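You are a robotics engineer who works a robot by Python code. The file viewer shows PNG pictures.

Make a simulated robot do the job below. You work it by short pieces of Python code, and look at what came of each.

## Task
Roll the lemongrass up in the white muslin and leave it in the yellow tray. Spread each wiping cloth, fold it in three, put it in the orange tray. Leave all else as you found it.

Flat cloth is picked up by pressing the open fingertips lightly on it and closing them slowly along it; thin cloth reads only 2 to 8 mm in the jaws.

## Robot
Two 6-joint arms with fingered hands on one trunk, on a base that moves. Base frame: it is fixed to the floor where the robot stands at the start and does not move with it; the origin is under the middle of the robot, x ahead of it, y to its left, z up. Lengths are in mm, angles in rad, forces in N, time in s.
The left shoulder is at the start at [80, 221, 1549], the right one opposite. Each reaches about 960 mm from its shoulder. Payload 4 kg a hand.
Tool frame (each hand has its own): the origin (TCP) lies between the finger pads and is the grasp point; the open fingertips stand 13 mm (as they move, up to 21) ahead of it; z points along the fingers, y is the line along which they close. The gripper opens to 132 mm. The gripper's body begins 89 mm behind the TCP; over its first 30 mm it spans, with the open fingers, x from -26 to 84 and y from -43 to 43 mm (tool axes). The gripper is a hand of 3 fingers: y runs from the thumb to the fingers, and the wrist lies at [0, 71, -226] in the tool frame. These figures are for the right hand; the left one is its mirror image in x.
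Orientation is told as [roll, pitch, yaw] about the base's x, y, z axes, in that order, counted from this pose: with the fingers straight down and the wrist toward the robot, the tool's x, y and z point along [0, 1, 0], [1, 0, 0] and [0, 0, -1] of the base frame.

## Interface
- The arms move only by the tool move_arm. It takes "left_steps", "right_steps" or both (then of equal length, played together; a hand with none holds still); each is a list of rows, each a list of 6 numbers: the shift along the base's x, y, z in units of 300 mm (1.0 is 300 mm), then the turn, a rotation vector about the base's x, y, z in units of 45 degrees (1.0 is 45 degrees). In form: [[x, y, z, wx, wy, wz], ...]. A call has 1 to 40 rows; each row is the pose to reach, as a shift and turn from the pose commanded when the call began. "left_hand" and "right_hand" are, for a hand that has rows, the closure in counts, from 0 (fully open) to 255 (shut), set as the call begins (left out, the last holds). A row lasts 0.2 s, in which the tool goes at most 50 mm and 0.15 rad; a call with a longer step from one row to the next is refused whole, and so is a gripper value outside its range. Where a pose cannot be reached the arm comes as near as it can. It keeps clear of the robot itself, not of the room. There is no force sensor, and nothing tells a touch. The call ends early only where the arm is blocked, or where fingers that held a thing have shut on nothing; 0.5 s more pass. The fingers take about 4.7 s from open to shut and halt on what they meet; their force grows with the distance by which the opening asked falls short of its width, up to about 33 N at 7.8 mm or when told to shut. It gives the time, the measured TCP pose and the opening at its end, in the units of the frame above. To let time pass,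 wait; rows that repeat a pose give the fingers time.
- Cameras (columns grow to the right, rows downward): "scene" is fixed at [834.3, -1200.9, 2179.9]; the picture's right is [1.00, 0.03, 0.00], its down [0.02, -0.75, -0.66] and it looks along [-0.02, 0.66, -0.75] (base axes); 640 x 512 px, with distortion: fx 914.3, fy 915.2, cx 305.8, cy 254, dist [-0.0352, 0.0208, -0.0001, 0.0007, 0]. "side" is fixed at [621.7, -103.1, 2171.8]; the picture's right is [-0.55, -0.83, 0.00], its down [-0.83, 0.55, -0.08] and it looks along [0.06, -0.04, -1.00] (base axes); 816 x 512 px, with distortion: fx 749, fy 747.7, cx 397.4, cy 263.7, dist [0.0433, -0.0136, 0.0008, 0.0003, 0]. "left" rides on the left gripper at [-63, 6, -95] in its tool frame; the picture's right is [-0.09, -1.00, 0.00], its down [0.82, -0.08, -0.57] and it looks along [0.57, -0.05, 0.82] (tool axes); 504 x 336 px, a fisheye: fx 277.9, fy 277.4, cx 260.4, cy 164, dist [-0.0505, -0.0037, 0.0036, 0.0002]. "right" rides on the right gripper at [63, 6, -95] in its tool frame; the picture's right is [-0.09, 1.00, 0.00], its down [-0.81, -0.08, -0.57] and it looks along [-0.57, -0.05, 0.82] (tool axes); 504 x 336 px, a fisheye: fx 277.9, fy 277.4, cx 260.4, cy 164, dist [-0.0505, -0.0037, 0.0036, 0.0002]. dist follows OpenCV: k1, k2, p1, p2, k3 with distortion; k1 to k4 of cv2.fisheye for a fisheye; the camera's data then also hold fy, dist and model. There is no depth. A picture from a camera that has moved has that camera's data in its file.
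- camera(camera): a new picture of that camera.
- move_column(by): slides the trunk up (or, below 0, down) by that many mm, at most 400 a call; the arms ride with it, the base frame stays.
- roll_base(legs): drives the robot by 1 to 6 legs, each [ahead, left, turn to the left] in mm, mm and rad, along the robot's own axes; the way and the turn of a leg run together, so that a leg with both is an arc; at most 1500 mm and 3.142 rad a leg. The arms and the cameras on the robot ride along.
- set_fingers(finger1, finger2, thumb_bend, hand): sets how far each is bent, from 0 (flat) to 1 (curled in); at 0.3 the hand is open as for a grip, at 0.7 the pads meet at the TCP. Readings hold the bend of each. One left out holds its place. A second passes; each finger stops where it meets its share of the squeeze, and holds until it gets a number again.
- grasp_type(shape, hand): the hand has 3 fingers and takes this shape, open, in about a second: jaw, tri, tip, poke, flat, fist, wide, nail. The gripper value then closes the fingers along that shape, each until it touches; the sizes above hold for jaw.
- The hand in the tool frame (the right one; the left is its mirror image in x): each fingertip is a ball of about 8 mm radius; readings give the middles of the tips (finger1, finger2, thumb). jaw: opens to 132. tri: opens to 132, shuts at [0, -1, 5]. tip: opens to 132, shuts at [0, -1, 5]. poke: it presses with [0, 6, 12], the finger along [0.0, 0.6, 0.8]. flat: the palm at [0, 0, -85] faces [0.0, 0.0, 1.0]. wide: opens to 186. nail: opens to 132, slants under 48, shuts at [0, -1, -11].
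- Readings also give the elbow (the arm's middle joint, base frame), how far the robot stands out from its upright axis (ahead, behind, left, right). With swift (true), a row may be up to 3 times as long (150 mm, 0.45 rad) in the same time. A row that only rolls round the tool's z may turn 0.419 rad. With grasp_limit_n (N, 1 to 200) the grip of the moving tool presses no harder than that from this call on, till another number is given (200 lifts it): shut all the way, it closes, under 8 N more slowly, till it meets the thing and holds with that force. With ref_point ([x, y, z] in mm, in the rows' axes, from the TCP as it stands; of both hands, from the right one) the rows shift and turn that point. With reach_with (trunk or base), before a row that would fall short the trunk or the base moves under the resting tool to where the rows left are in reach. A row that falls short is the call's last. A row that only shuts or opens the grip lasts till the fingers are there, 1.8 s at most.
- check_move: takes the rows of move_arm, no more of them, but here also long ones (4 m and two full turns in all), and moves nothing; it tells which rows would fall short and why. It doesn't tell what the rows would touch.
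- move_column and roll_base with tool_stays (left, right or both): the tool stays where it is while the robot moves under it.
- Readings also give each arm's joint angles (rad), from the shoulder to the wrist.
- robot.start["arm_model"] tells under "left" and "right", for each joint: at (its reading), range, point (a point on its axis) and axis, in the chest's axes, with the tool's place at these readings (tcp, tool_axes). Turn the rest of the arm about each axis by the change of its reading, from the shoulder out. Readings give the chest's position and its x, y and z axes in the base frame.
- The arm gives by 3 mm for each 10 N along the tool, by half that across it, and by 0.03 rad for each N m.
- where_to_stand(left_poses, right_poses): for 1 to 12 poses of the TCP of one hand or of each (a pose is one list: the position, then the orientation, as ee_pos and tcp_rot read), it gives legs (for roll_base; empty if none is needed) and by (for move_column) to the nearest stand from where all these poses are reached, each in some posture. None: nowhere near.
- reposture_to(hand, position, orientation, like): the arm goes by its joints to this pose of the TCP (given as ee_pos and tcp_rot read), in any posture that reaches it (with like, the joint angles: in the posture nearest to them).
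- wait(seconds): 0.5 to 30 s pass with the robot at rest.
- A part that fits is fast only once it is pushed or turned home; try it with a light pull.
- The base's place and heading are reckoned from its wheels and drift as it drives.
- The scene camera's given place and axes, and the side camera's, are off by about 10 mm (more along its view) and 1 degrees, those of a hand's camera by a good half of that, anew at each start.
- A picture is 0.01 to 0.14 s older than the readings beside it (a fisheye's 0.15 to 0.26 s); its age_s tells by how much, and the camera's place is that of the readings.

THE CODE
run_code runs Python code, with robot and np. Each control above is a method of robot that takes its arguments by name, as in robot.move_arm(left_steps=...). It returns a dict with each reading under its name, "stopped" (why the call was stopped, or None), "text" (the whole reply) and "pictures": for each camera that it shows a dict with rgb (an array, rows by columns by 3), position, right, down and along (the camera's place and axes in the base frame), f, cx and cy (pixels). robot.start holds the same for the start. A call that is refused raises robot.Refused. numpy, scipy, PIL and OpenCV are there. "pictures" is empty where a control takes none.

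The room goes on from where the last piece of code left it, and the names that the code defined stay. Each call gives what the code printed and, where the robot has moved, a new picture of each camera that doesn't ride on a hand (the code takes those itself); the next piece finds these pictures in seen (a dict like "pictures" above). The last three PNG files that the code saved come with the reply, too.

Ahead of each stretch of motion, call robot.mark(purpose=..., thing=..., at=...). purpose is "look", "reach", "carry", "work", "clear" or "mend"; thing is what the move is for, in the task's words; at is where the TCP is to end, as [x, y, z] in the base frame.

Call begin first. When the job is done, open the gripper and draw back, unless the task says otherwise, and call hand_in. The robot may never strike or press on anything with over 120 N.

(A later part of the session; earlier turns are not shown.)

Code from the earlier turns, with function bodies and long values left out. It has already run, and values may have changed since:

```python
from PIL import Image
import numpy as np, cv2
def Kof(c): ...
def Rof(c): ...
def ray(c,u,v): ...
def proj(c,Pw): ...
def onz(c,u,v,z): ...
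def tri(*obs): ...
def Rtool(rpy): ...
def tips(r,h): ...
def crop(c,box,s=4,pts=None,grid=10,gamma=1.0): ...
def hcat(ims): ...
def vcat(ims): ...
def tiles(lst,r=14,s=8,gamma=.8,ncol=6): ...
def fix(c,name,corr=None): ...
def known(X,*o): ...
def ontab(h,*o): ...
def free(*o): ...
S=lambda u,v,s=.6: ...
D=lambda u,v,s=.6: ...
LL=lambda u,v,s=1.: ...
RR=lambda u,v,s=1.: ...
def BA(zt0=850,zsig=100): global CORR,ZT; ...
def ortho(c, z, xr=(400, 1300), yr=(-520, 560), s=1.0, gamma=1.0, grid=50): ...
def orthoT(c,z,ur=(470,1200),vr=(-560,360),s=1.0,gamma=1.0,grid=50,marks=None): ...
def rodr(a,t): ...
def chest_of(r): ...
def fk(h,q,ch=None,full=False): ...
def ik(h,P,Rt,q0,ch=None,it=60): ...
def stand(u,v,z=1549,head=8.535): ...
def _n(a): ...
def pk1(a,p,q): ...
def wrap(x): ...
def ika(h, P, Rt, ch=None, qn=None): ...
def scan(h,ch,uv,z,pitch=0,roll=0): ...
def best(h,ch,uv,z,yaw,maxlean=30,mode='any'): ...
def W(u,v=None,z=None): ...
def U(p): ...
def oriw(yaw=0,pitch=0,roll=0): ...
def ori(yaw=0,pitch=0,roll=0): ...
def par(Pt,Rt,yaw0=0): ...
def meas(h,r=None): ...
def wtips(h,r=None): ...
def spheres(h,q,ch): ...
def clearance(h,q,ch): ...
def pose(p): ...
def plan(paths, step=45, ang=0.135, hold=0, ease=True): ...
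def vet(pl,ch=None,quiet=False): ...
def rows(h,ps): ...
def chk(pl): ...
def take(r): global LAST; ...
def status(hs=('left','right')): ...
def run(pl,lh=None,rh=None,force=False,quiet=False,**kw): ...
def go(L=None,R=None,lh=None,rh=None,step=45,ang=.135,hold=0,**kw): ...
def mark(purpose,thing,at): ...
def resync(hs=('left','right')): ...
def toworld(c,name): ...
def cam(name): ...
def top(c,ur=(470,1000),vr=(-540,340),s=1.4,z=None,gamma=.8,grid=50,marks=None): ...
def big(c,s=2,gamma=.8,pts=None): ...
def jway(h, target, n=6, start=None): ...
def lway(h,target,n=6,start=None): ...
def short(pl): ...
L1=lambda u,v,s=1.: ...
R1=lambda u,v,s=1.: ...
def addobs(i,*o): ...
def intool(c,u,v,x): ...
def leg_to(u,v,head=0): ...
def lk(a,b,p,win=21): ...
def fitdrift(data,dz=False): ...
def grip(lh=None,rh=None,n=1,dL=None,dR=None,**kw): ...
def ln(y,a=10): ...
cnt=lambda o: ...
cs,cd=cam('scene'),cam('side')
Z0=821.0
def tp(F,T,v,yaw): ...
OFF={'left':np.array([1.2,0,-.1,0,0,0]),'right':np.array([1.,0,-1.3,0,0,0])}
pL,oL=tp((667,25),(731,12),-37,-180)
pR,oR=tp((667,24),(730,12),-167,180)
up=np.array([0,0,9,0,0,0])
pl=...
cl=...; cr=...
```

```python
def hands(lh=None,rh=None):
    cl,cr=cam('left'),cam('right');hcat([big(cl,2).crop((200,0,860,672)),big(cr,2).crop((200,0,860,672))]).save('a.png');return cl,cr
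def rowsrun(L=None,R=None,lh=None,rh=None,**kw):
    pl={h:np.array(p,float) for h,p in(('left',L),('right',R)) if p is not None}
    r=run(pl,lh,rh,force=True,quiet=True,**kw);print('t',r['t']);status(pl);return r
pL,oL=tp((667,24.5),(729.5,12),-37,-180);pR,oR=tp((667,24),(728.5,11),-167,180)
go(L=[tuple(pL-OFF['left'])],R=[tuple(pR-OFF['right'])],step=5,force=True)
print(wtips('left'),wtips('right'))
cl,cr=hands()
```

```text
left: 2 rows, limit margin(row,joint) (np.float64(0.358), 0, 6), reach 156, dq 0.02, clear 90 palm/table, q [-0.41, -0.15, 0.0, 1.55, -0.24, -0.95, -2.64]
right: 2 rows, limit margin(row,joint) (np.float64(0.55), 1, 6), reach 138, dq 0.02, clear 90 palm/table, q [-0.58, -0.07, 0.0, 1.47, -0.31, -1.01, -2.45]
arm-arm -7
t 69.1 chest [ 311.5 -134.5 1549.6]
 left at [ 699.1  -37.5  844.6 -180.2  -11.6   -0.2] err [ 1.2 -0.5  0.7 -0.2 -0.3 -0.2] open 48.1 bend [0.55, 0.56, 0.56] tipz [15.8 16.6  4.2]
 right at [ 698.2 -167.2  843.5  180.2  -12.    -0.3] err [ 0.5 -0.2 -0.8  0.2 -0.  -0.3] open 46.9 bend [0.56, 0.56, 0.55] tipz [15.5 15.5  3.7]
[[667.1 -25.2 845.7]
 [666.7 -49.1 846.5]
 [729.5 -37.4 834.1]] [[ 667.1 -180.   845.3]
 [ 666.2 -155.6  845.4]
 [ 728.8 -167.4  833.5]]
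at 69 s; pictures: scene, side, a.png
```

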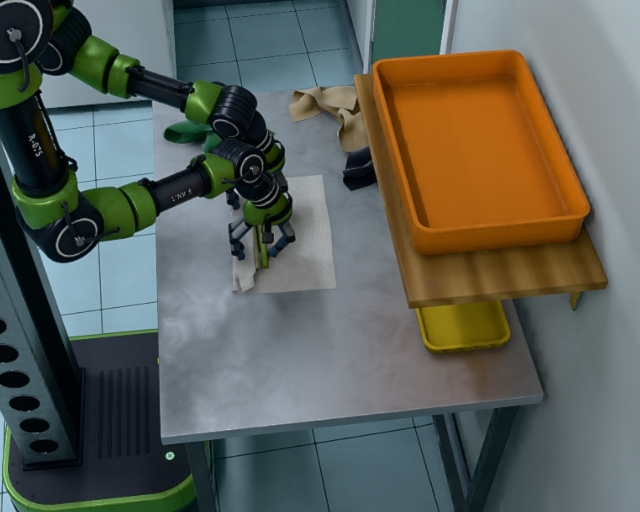

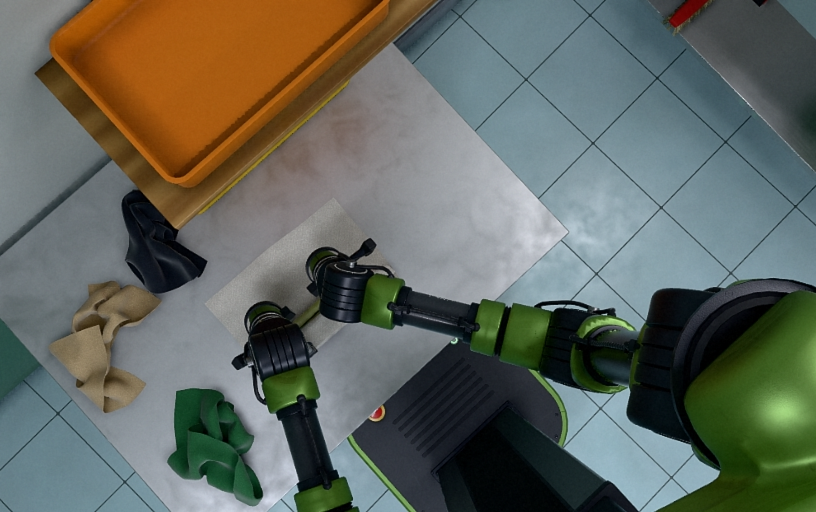

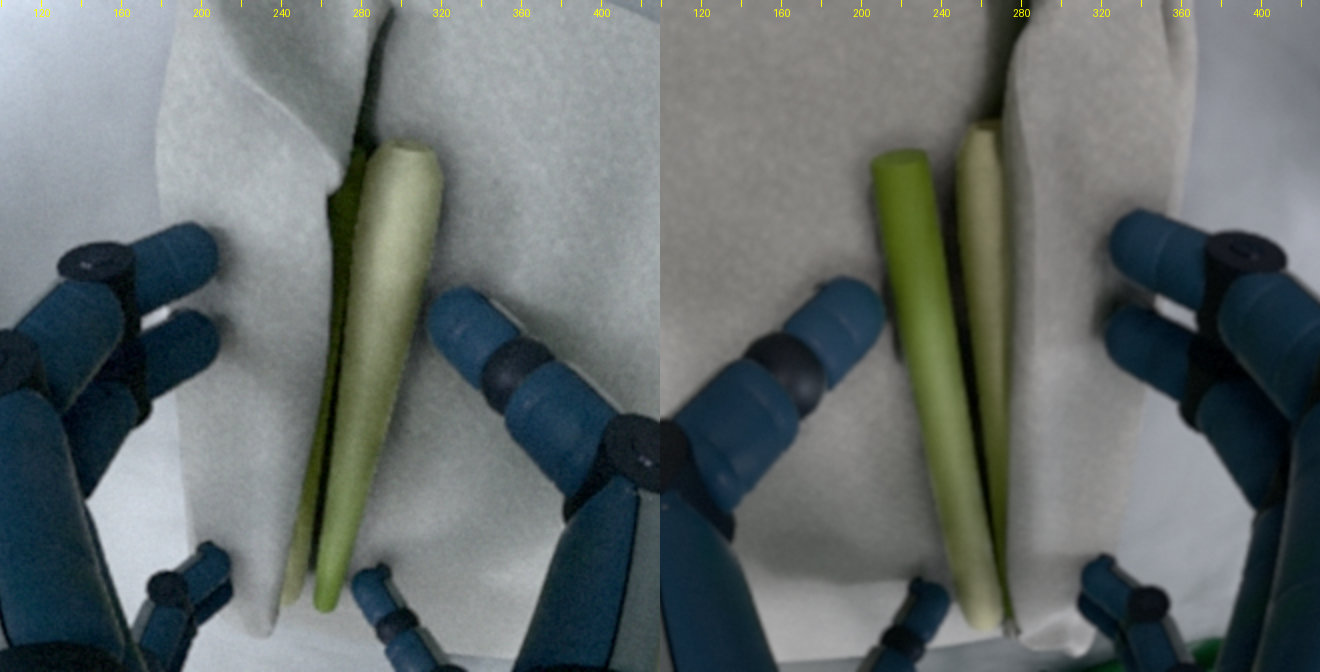

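```python
Ls=[tp((u,z),(729.5,12),-37,-180) for u,z in[(672.5,23),(678,21),(683.5,20),(689,20)]]
Rs=[tp((u,z),(728.5,11),-167,180) for u,z in[(672.5,23.7),(678,23.5),(683.5,23.3),(689,23.3)]]
print(Ls[-1],Rs[-1])
rowsrun([p-OFF['left'] for p,o in Ls],[p-OFF['right'] for p,o in Rs],cnt(Ls[-1][1]),cnt(Rs[-1][1]))
print(wtips('left'),wtips('right'))
cl,cr=hands()
```

```text
(array([ 710.1,  -37. ,  841.5, -180. ,  -11.2,    0. ]), np.float64(23.78256290493603)) (array([ 710.1, -167. ,  842.5,  180. ,  -17.3,    0. ]), np.float64(23.870762622895896))
t 70.5
 left at [ 710.4  -37.1  843.1 -180.   -11.2   -0.1] err [ 1.5 -0.1  1.5  0.   0.  -0.1] open 27.6 bend [0.63, 0.64, 0.62] tipz [13.3 13.4  6. ]
 right at [ 710.5 -167.5  843.2  180.1  -17.5   -0. ] err [ 1.4 -0.5 -0.6  0.1 -0.2 -0. ] open 25.8 bend [0.64, 0.64, 0.63] tipz [15.1 15.2  6.2]
[[690.3 -25.1 843.2]
 [690.7 -48.9 843.3]
 [728.5 -37.1 835.9]] [[ 691.1 -179.9  844.9]
 [ 691.9 -155.9  845.1]
 [ 726.4 -166.8  836.1]]
at 71 s; pictures: scene, side, a.png
```

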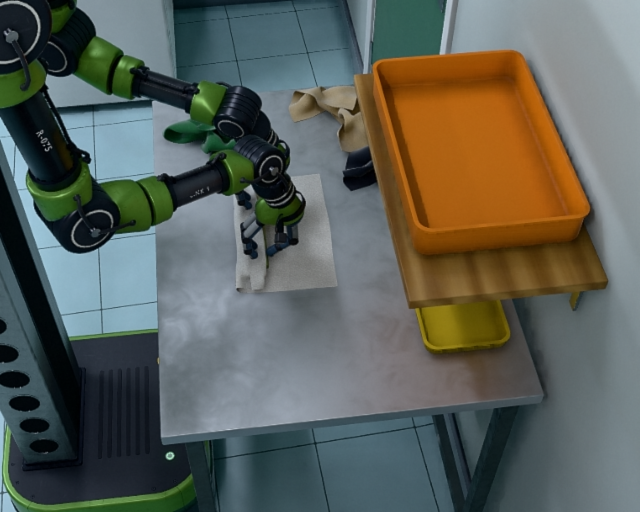

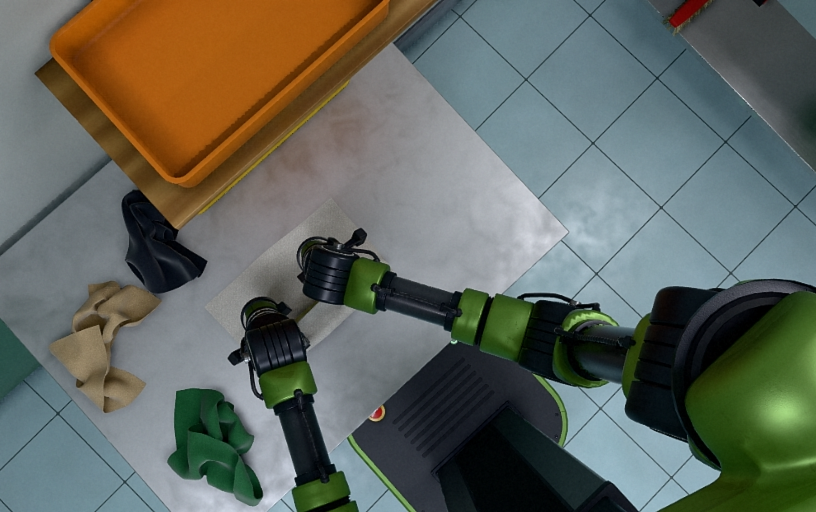

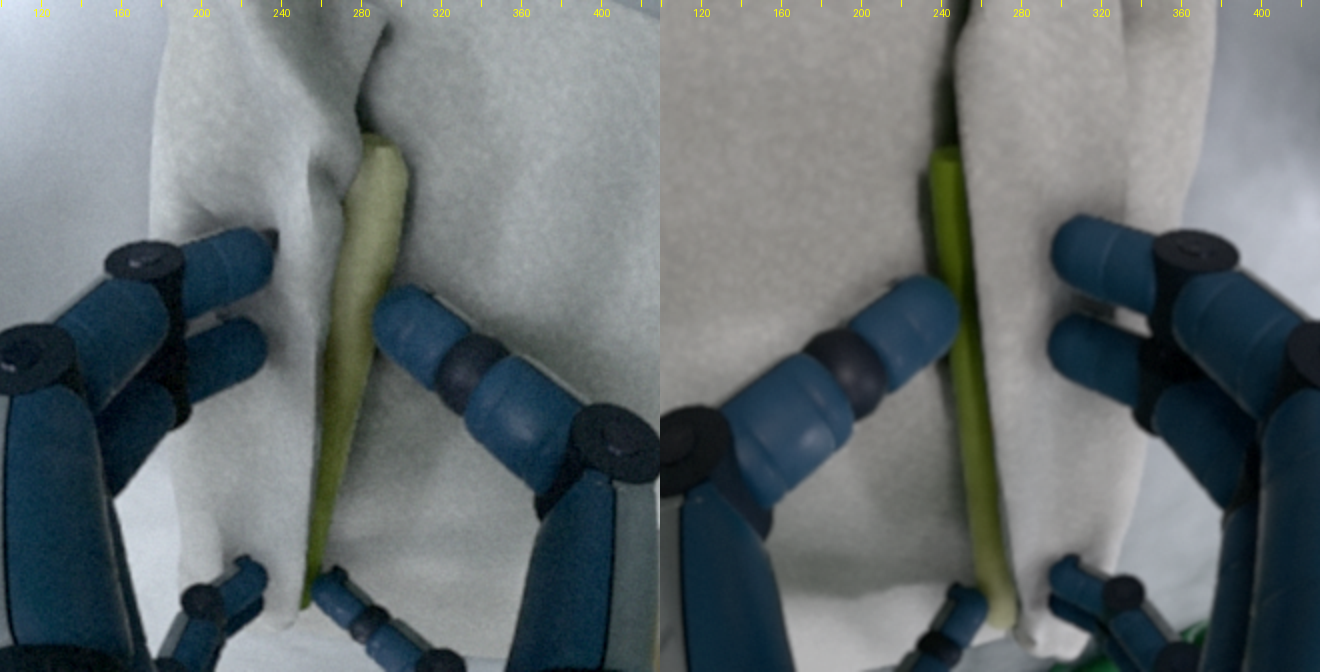

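```python
def enh(im,sig=12):
    a=np.asarray(im).astype(np.float32);g=cv2.GaussianBlur(a,(0,0),sig);a=cv2.GaussianBlur(a,(0,0),1.5);return Image.fromarray(np.clip(a+2.0*(a-g),0,255).astype(np.uint8))
hcat([enh(top(cl,(630,770),(-250,50),2.6,z=ZT+16,marks=wtips('left'),grid=20,gamma=1)),enh(top(cr,(630,770),(-250,50),2.6,z=ZT+16,marks=wtips('right'),grid=20,gamma=1))]).save('a.png')
hcat([enh(crop(cl,(150,0,330,330),3)),enh(crop(cr,(210,0,390,330),3))]).save('b.png')
```

```text
at 71 s; pictures: a.png, b.png
```

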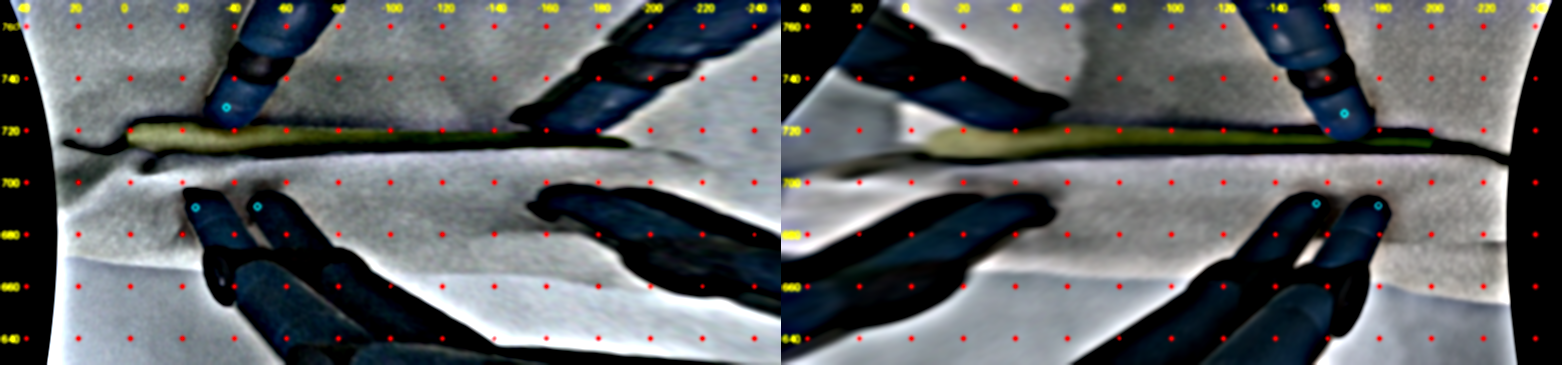

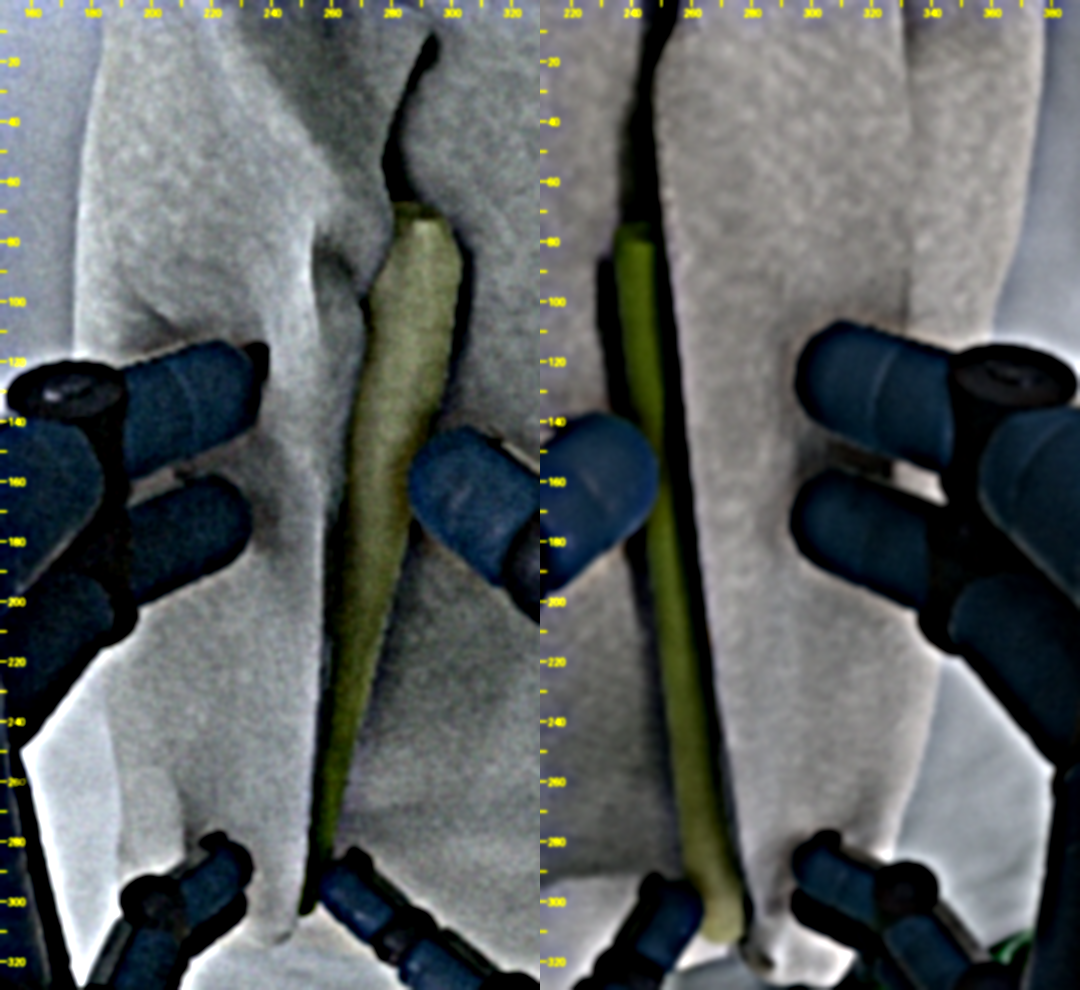

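```python
Ls=[tp((u,z),(731,12),-37,-180) for u,z in[(694,20),(699,20.3),(704,21),(709,22.5)]]
Rs=[tp((u,z),(730.5,10.5),-167,180) for u,z in[(694,23),(699,23),(704,22.5),(710,21)]]
print(Ls[-1],Rs[-1])
rowsrun([p-OFF['left'] for p,o in Ls],[p-OFF['right'] for p,o in Rs],cnt(Ls[-1][1]),cnt(Rs[-1][1]))
print(wtips('left'),wtips('right'))
cl,cr=hands()
def roll_view(cl,cr,ur=(640,800),z=16):
    hcat([enh(top(cl,ur,(-250,50),2.6,z=ZT+z,marks=wtips('left'),grid=20,gamma=1)),enh(top(cr,ur,(-250,50),2.6,z=ZT+z,marks=wtips('right'),grid=20,gamma=1))]).save('b.png')
    hcat([crop(cam('scene'),(200,160,350,310),4,gamma=1.1),top(cam('side'),(600,900),(-290,90),2,z=ZT+z,grid=20,gamma=1.1)]).save('c.png')
roll_view(cl,cr)
```

```text
(array([ 722. ,  -37. ,  842.4, -180. ,  -25.5,    0. ]), np.float64(6.877243486497811)) (array([ 722.3, -167. ,  840.8,  180. ,  -27.1,    0. ]), np.float64(5.532585612562041))
t 74.4
 left at [ 722.   -37.   842.5 -180.   -25.5   -0.1] err [ 1.2  0.  -0.   0.   0.  -0.1] open 15.4 bend [0.67, 0.68, 0.66] tipz [13.8 13.7  5. ]
 right at [ 723.  -167.3  843.7  180.2  -27.5   -0.1] err [ 1.7 -0.3  1.6  0.2 -0.4 -0.1] open 15.0 bend [0.66, 0.68, 0.67] tipz [17.5 16.   7.3]
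[[709.3 -24.3 843.6]
 [709.1 -48.5 843.6]
 [732.8 -37.1 834.9]] [[ 707.2 -180.   847.4]
 [ 709.8 -155.   845.8]
 [ 731.  -167.8  837.2]]
at 76 s; pictures: scene, side, a.png, b.png, c.png
```

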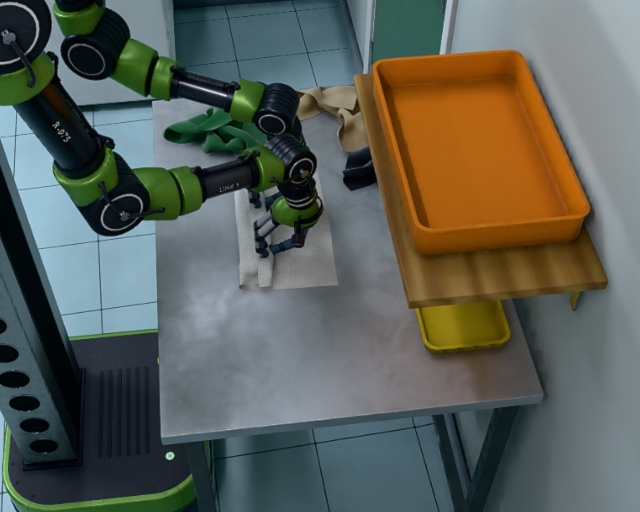

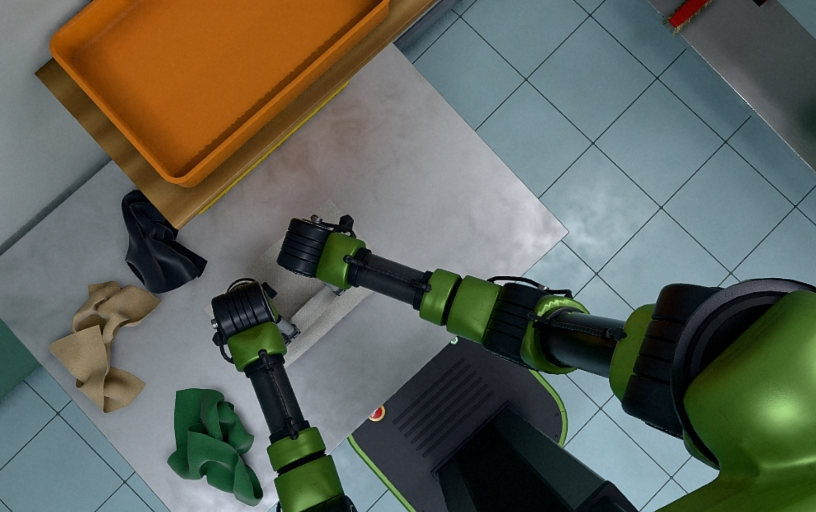

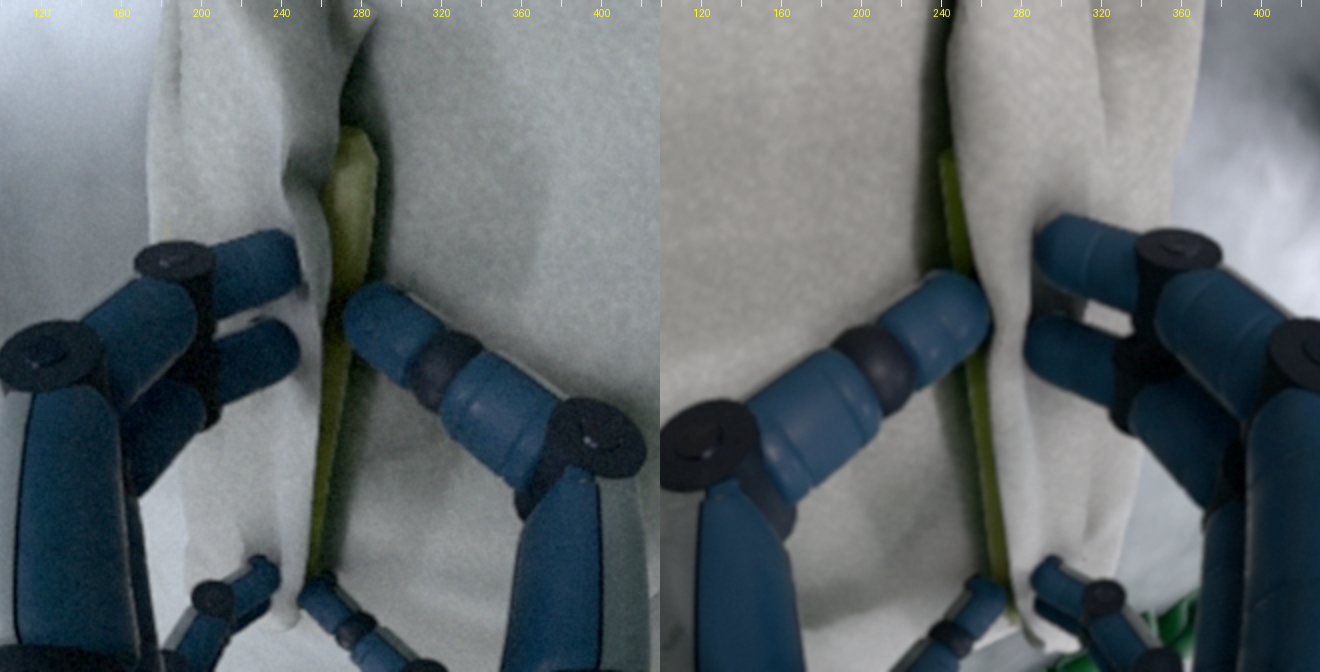

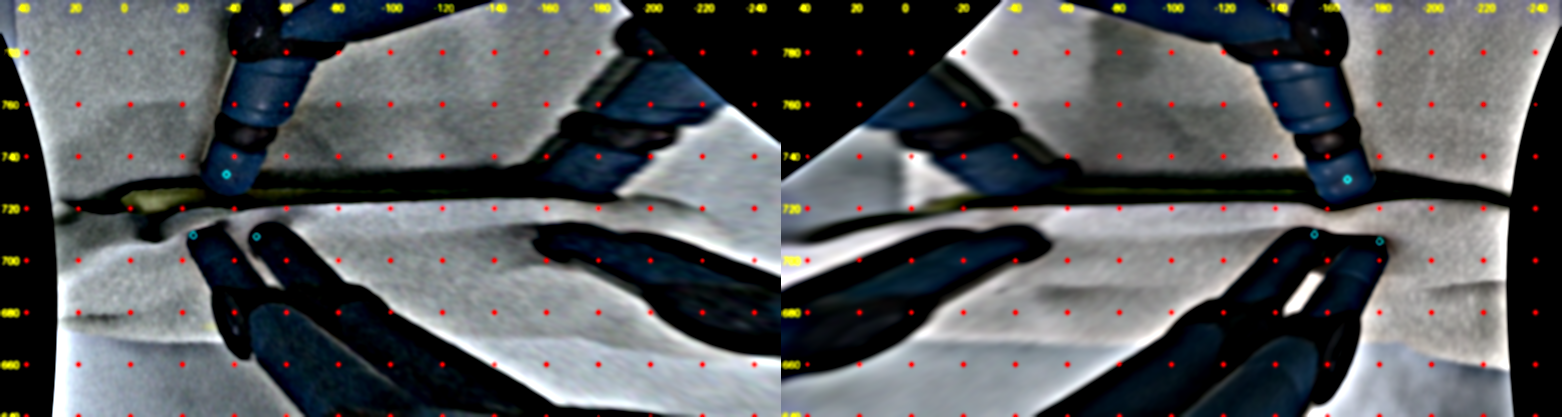

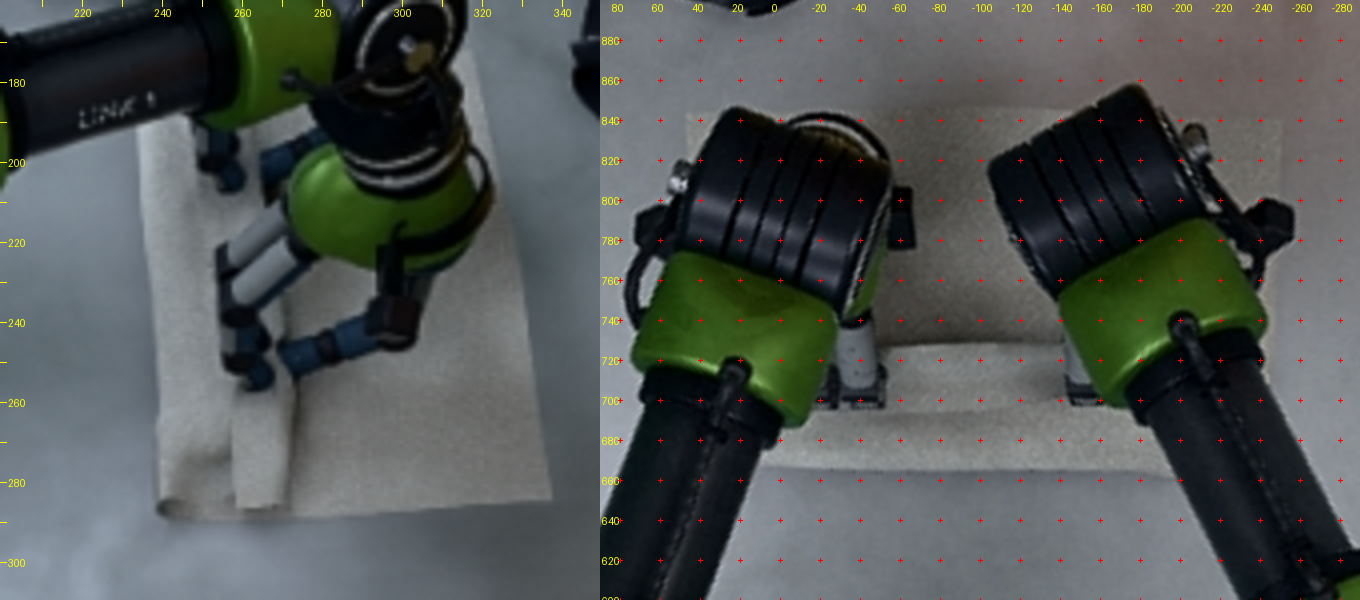

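```python
def fp(uf,zf,v,yaw,op,pitch=0):
    # pose with the two fingertips' middle at (uf,Z0+zf)
    s=op+17.5;p=np.radians(pitch);return tp((uf,zf),(uf+s*np.cos(p),zf+s*np.sin(p)),v,yaw)[0]
def w(h,p,st=None):
    p=tuple(np.array(p[:6],float)-OFF[h]);return p if st is None else p+(st,)
mark('work','white muslin',fp(710,22,-167,180,72))
go(L=[(727,-37,856,-180,-20,0,12),w('left',fp(671,33,-37,-180,72),12)],R=[(727,-167,857,180,-21,0),w('right',fp(678,32,-167,180,72))],lh=cnt(72),rh=cnt(72),ang=.06,force=True)
cl,cr=hands()
```

```text
left: 8 rows, limit margin(row,joint) (np.float64(0.226), 0, 6), reach 123, dq 0.07, clear 91 palm/table, q [-0.45, -0.23, 0.0, 1.64, -0.4, -0.81, -2.5]
right: 8 rows, limit margin(row,joint) (np.float64(0.376), 0, 6), reach 103, dq 0.07, clear 86 wrist/shelf, q [-0.62, -0.12, 0.0, 1.54, -0.5, -0.89, -2.31]
arm-arm -11
t 77.9 chest [ 311.1 -134.4 1549.6]
 left at [ 715.2  -37.7  858.3 -180.    -0.2   -0.3] err [ 0.6 -0.7 -0.4  0.  -0.2 -0.3] open 71.5 bend [0.48, 0.48, 0.48] tipz [22.7 23.3 24. ]
 right at [ 723.  -167.4  857.8  180.1   -0.3   -0.1] err [ 1.3 -0.4 -1.1  0.1 -0.3 -0.1] open 71.3 bend [0.48, 0.48, 0.48] tipz [23.4 23.5 23.6]
at 78 s; pictures: scene, side, a.png
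```

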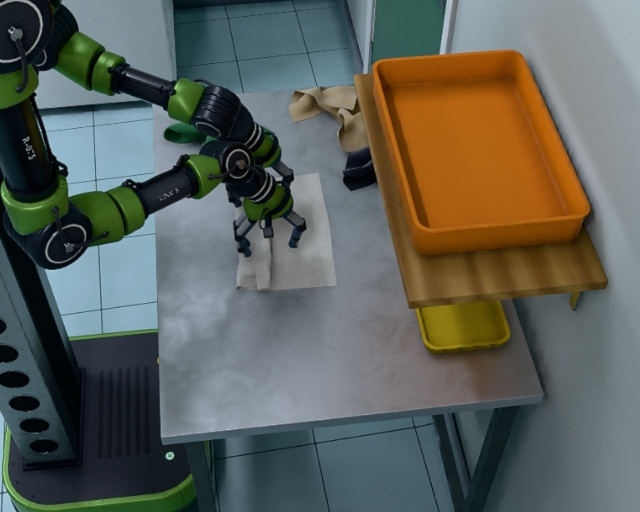

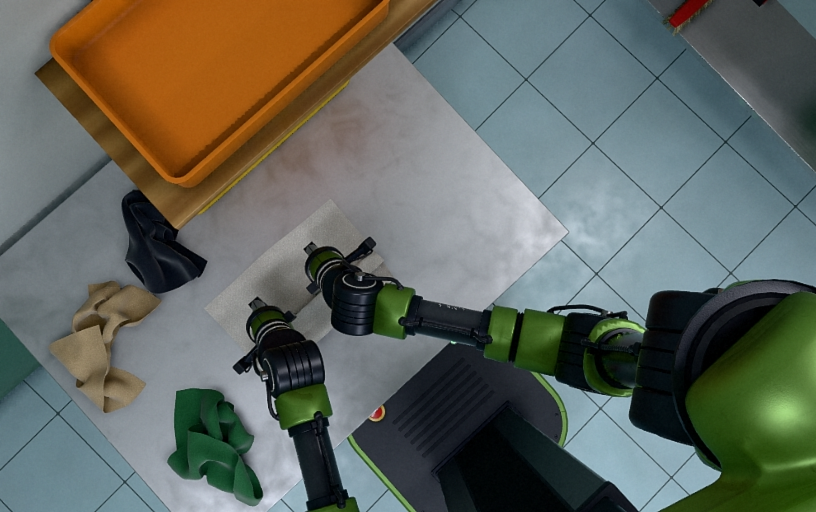

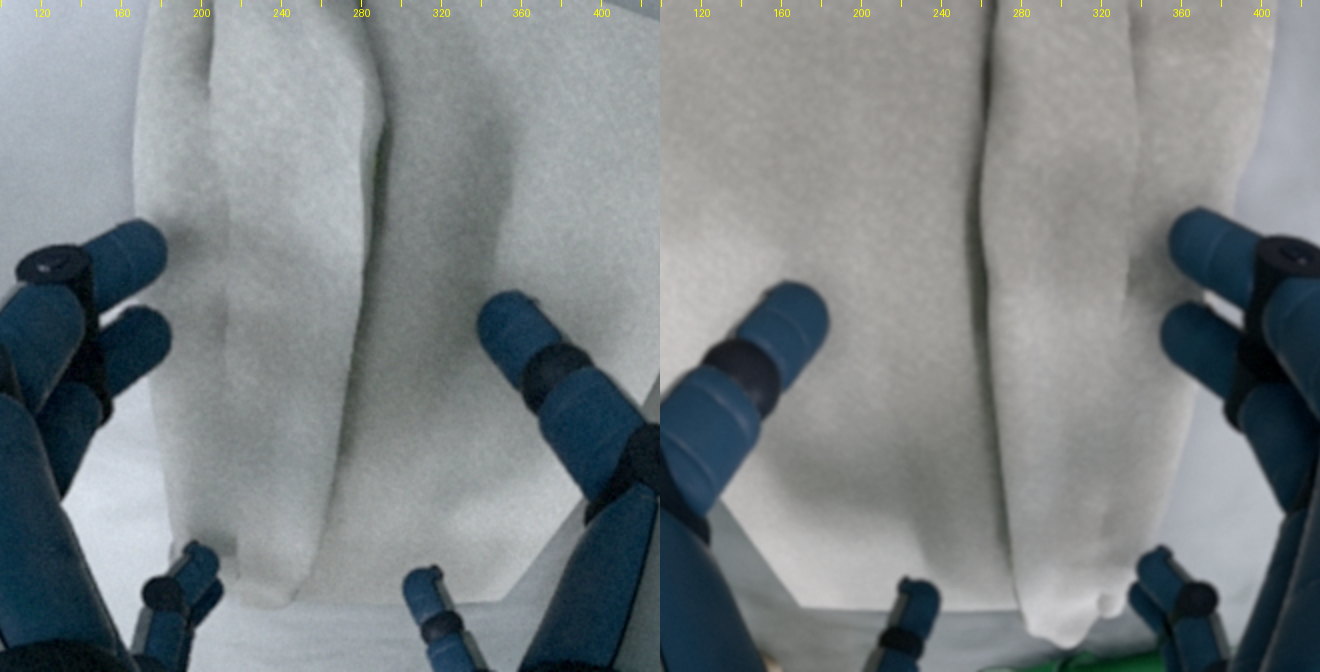

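```python
Lp=[(672,23.5),(680,23.3),(691,21.7),(704,19.7)];Rp=[(678,21.5),(689,23),(699,22.7),(710,22)]
go(L=[w('left',fp(u,z,-37,-180,72)) for u,z in Lp],R=[w('right',fp(u,z,-167,180,72)) for u,z in Rp],step=6,force=True)
cl,cr=hands();roll_view(cl,cr)
```

```text
left: 8 rows, limit margin(row,joint) (np.float64(0.457), 7, 6), reach 147, dq 0.02, clear 93 palm/table, q [-0.4, -0.14, 0.0, 1.51, -0.38, -0.76, -2.55]
right: 8 rows, limit margin(row,joint) (np.float64(0.65), 7, 6), reach 129, dq 0.02, clear 97 palm/table, q [-0.57, -0.04, 0.0, 1.43, -0.48, -0.83, -2.35]
arm-arm -4
t 80.3 chest [ 311.3 -134.6 1549.5]
 left at [ 748.   -37.1  846.5 -180.    -0.1   -0. ] err [ 0.5 -0.1  1.1  0.  -0.1 -0. ] open 72.0 bend [0.48, 0.48, 0.48] tipz [10.9 11.4 12.2]
 right at [ 753.9 -166.7  848.7  180.1   -0.3   -0.1] err [ 0.2  0.3 -0.2  0.1 -0.3 -0.1] open 69.7 bend [0.49, 0.49, 0.48] tipz [14.4 13.4 14.5]
at 81 s; pictures: scene, side, a.png, b.png, c.png
```

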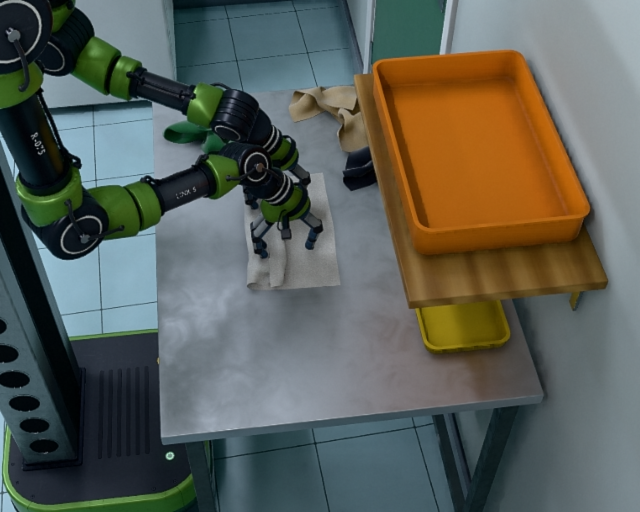

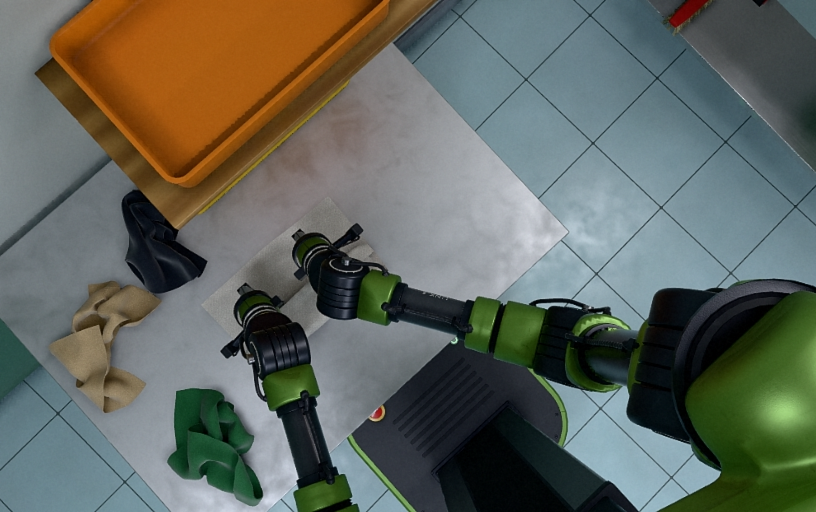

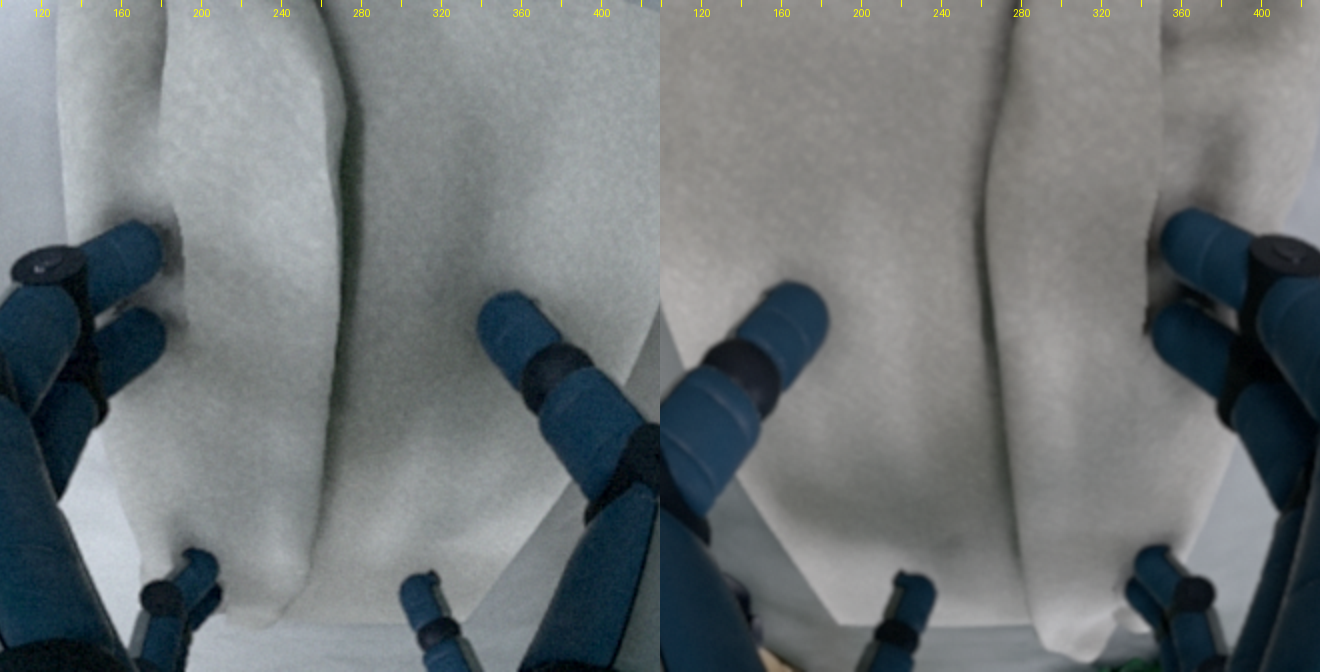

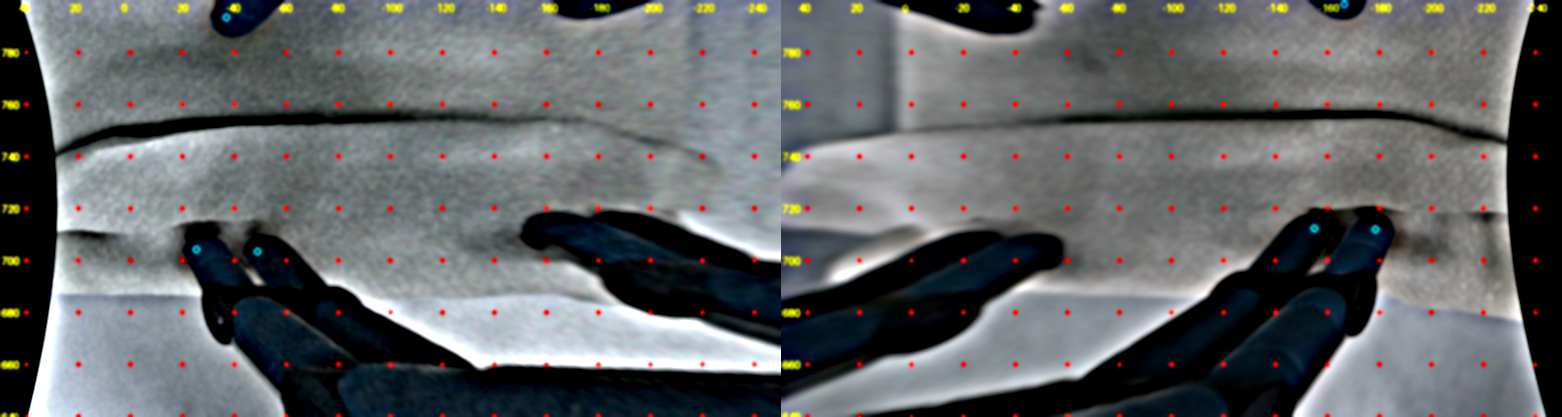

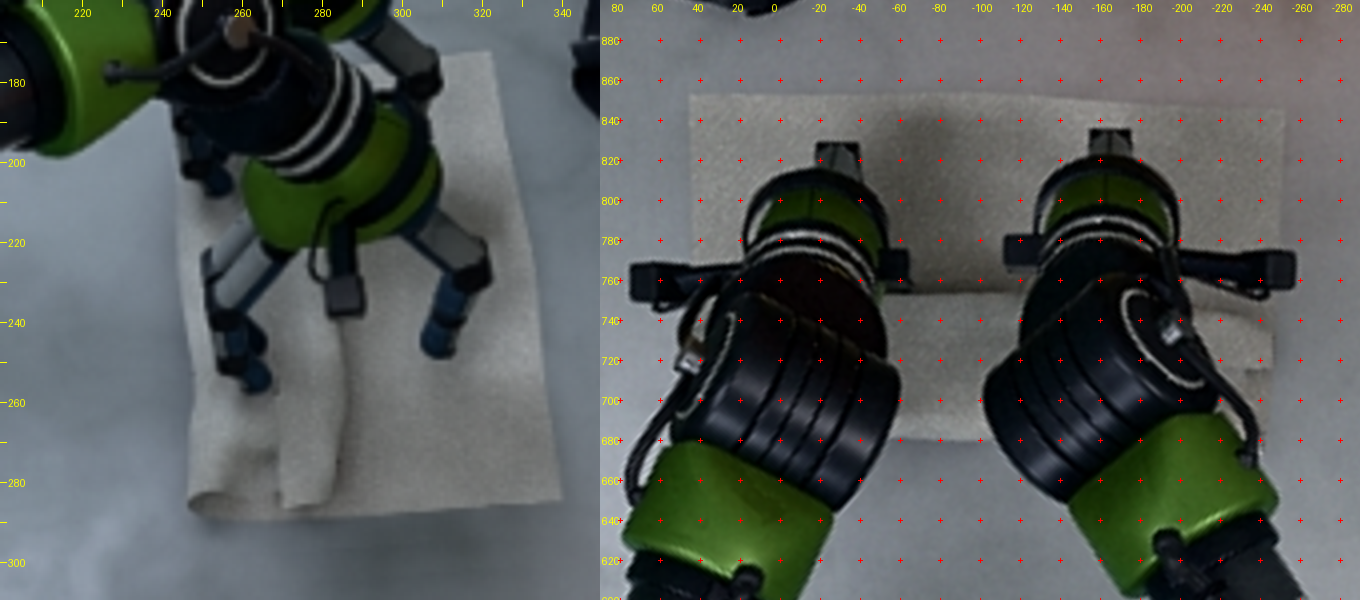

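```python
FL,FR=(704,20),(711,22)
TL=[(788,20.5),(782.5,21),(777,21.5),(771.5,22),(766,22.5),(760.5,22),(756,20),(754,16),(753,12.5)]
TR=[(794,22),(788,22),(782,22),(776,22),(770,22),(764.5,21.5),(759,19),(755,15),(753,12)]
Ls=[tp(FL,t,-37,-180) for t in TL];Rs=[tp(FR,t,-167,180) for t in TR]
print(Ls[-1],Rs[-1])
rowsrun([p-OFF['left'] for p,o in Ls],[p-OFF['right'] for p,o in Rs],cnt(Ls[-1][1]),cnt(Rs[-1][1]))
print(wtips('left'),wtips('right'))
cl,cr=hands();roll_view(cl,cr,z=10)
```

```text
(array([ 729.2,  -37. ,  841.8, -180. ,   -8.7,    0. ]), np.float64(32.070656642816424)) (array([ 733.1, -167. ,  842.5,  180. ,  -13.4,    0. ]), np.float64(25.674066289845804))
t 84.2
 left at [ 729.5  -37.2  843.4 -180.1   -8.6   -0.1] err [ 1.5 -0.2  1.5 -0.1  0.1 -0.1] open 24.2 bend [0.64, 0.63, 0.64] tipz [11.7 12.1  8.7]
 right at [ 732.8 -167.2  843.9  180.   -13.4    0.3] err [ 0.8 -0.2  0.1  0.  -0.   0.3] open 22.3 bend [0.64, 0.64, 0.65] tipz [15.3 14.2  8.8]
[[710.7 -25.3 841.6]
 [709.4 -49.5 842. ]
 [744.3 -37.3 838.5]] [[ 713.1 -178.7  845.2]
 [ 714.4 -155.   844. ]
 [ 746.7 -167.1  838.6]]
at 85 s; pictures: scene, side, a.png, b.png, c.png
```

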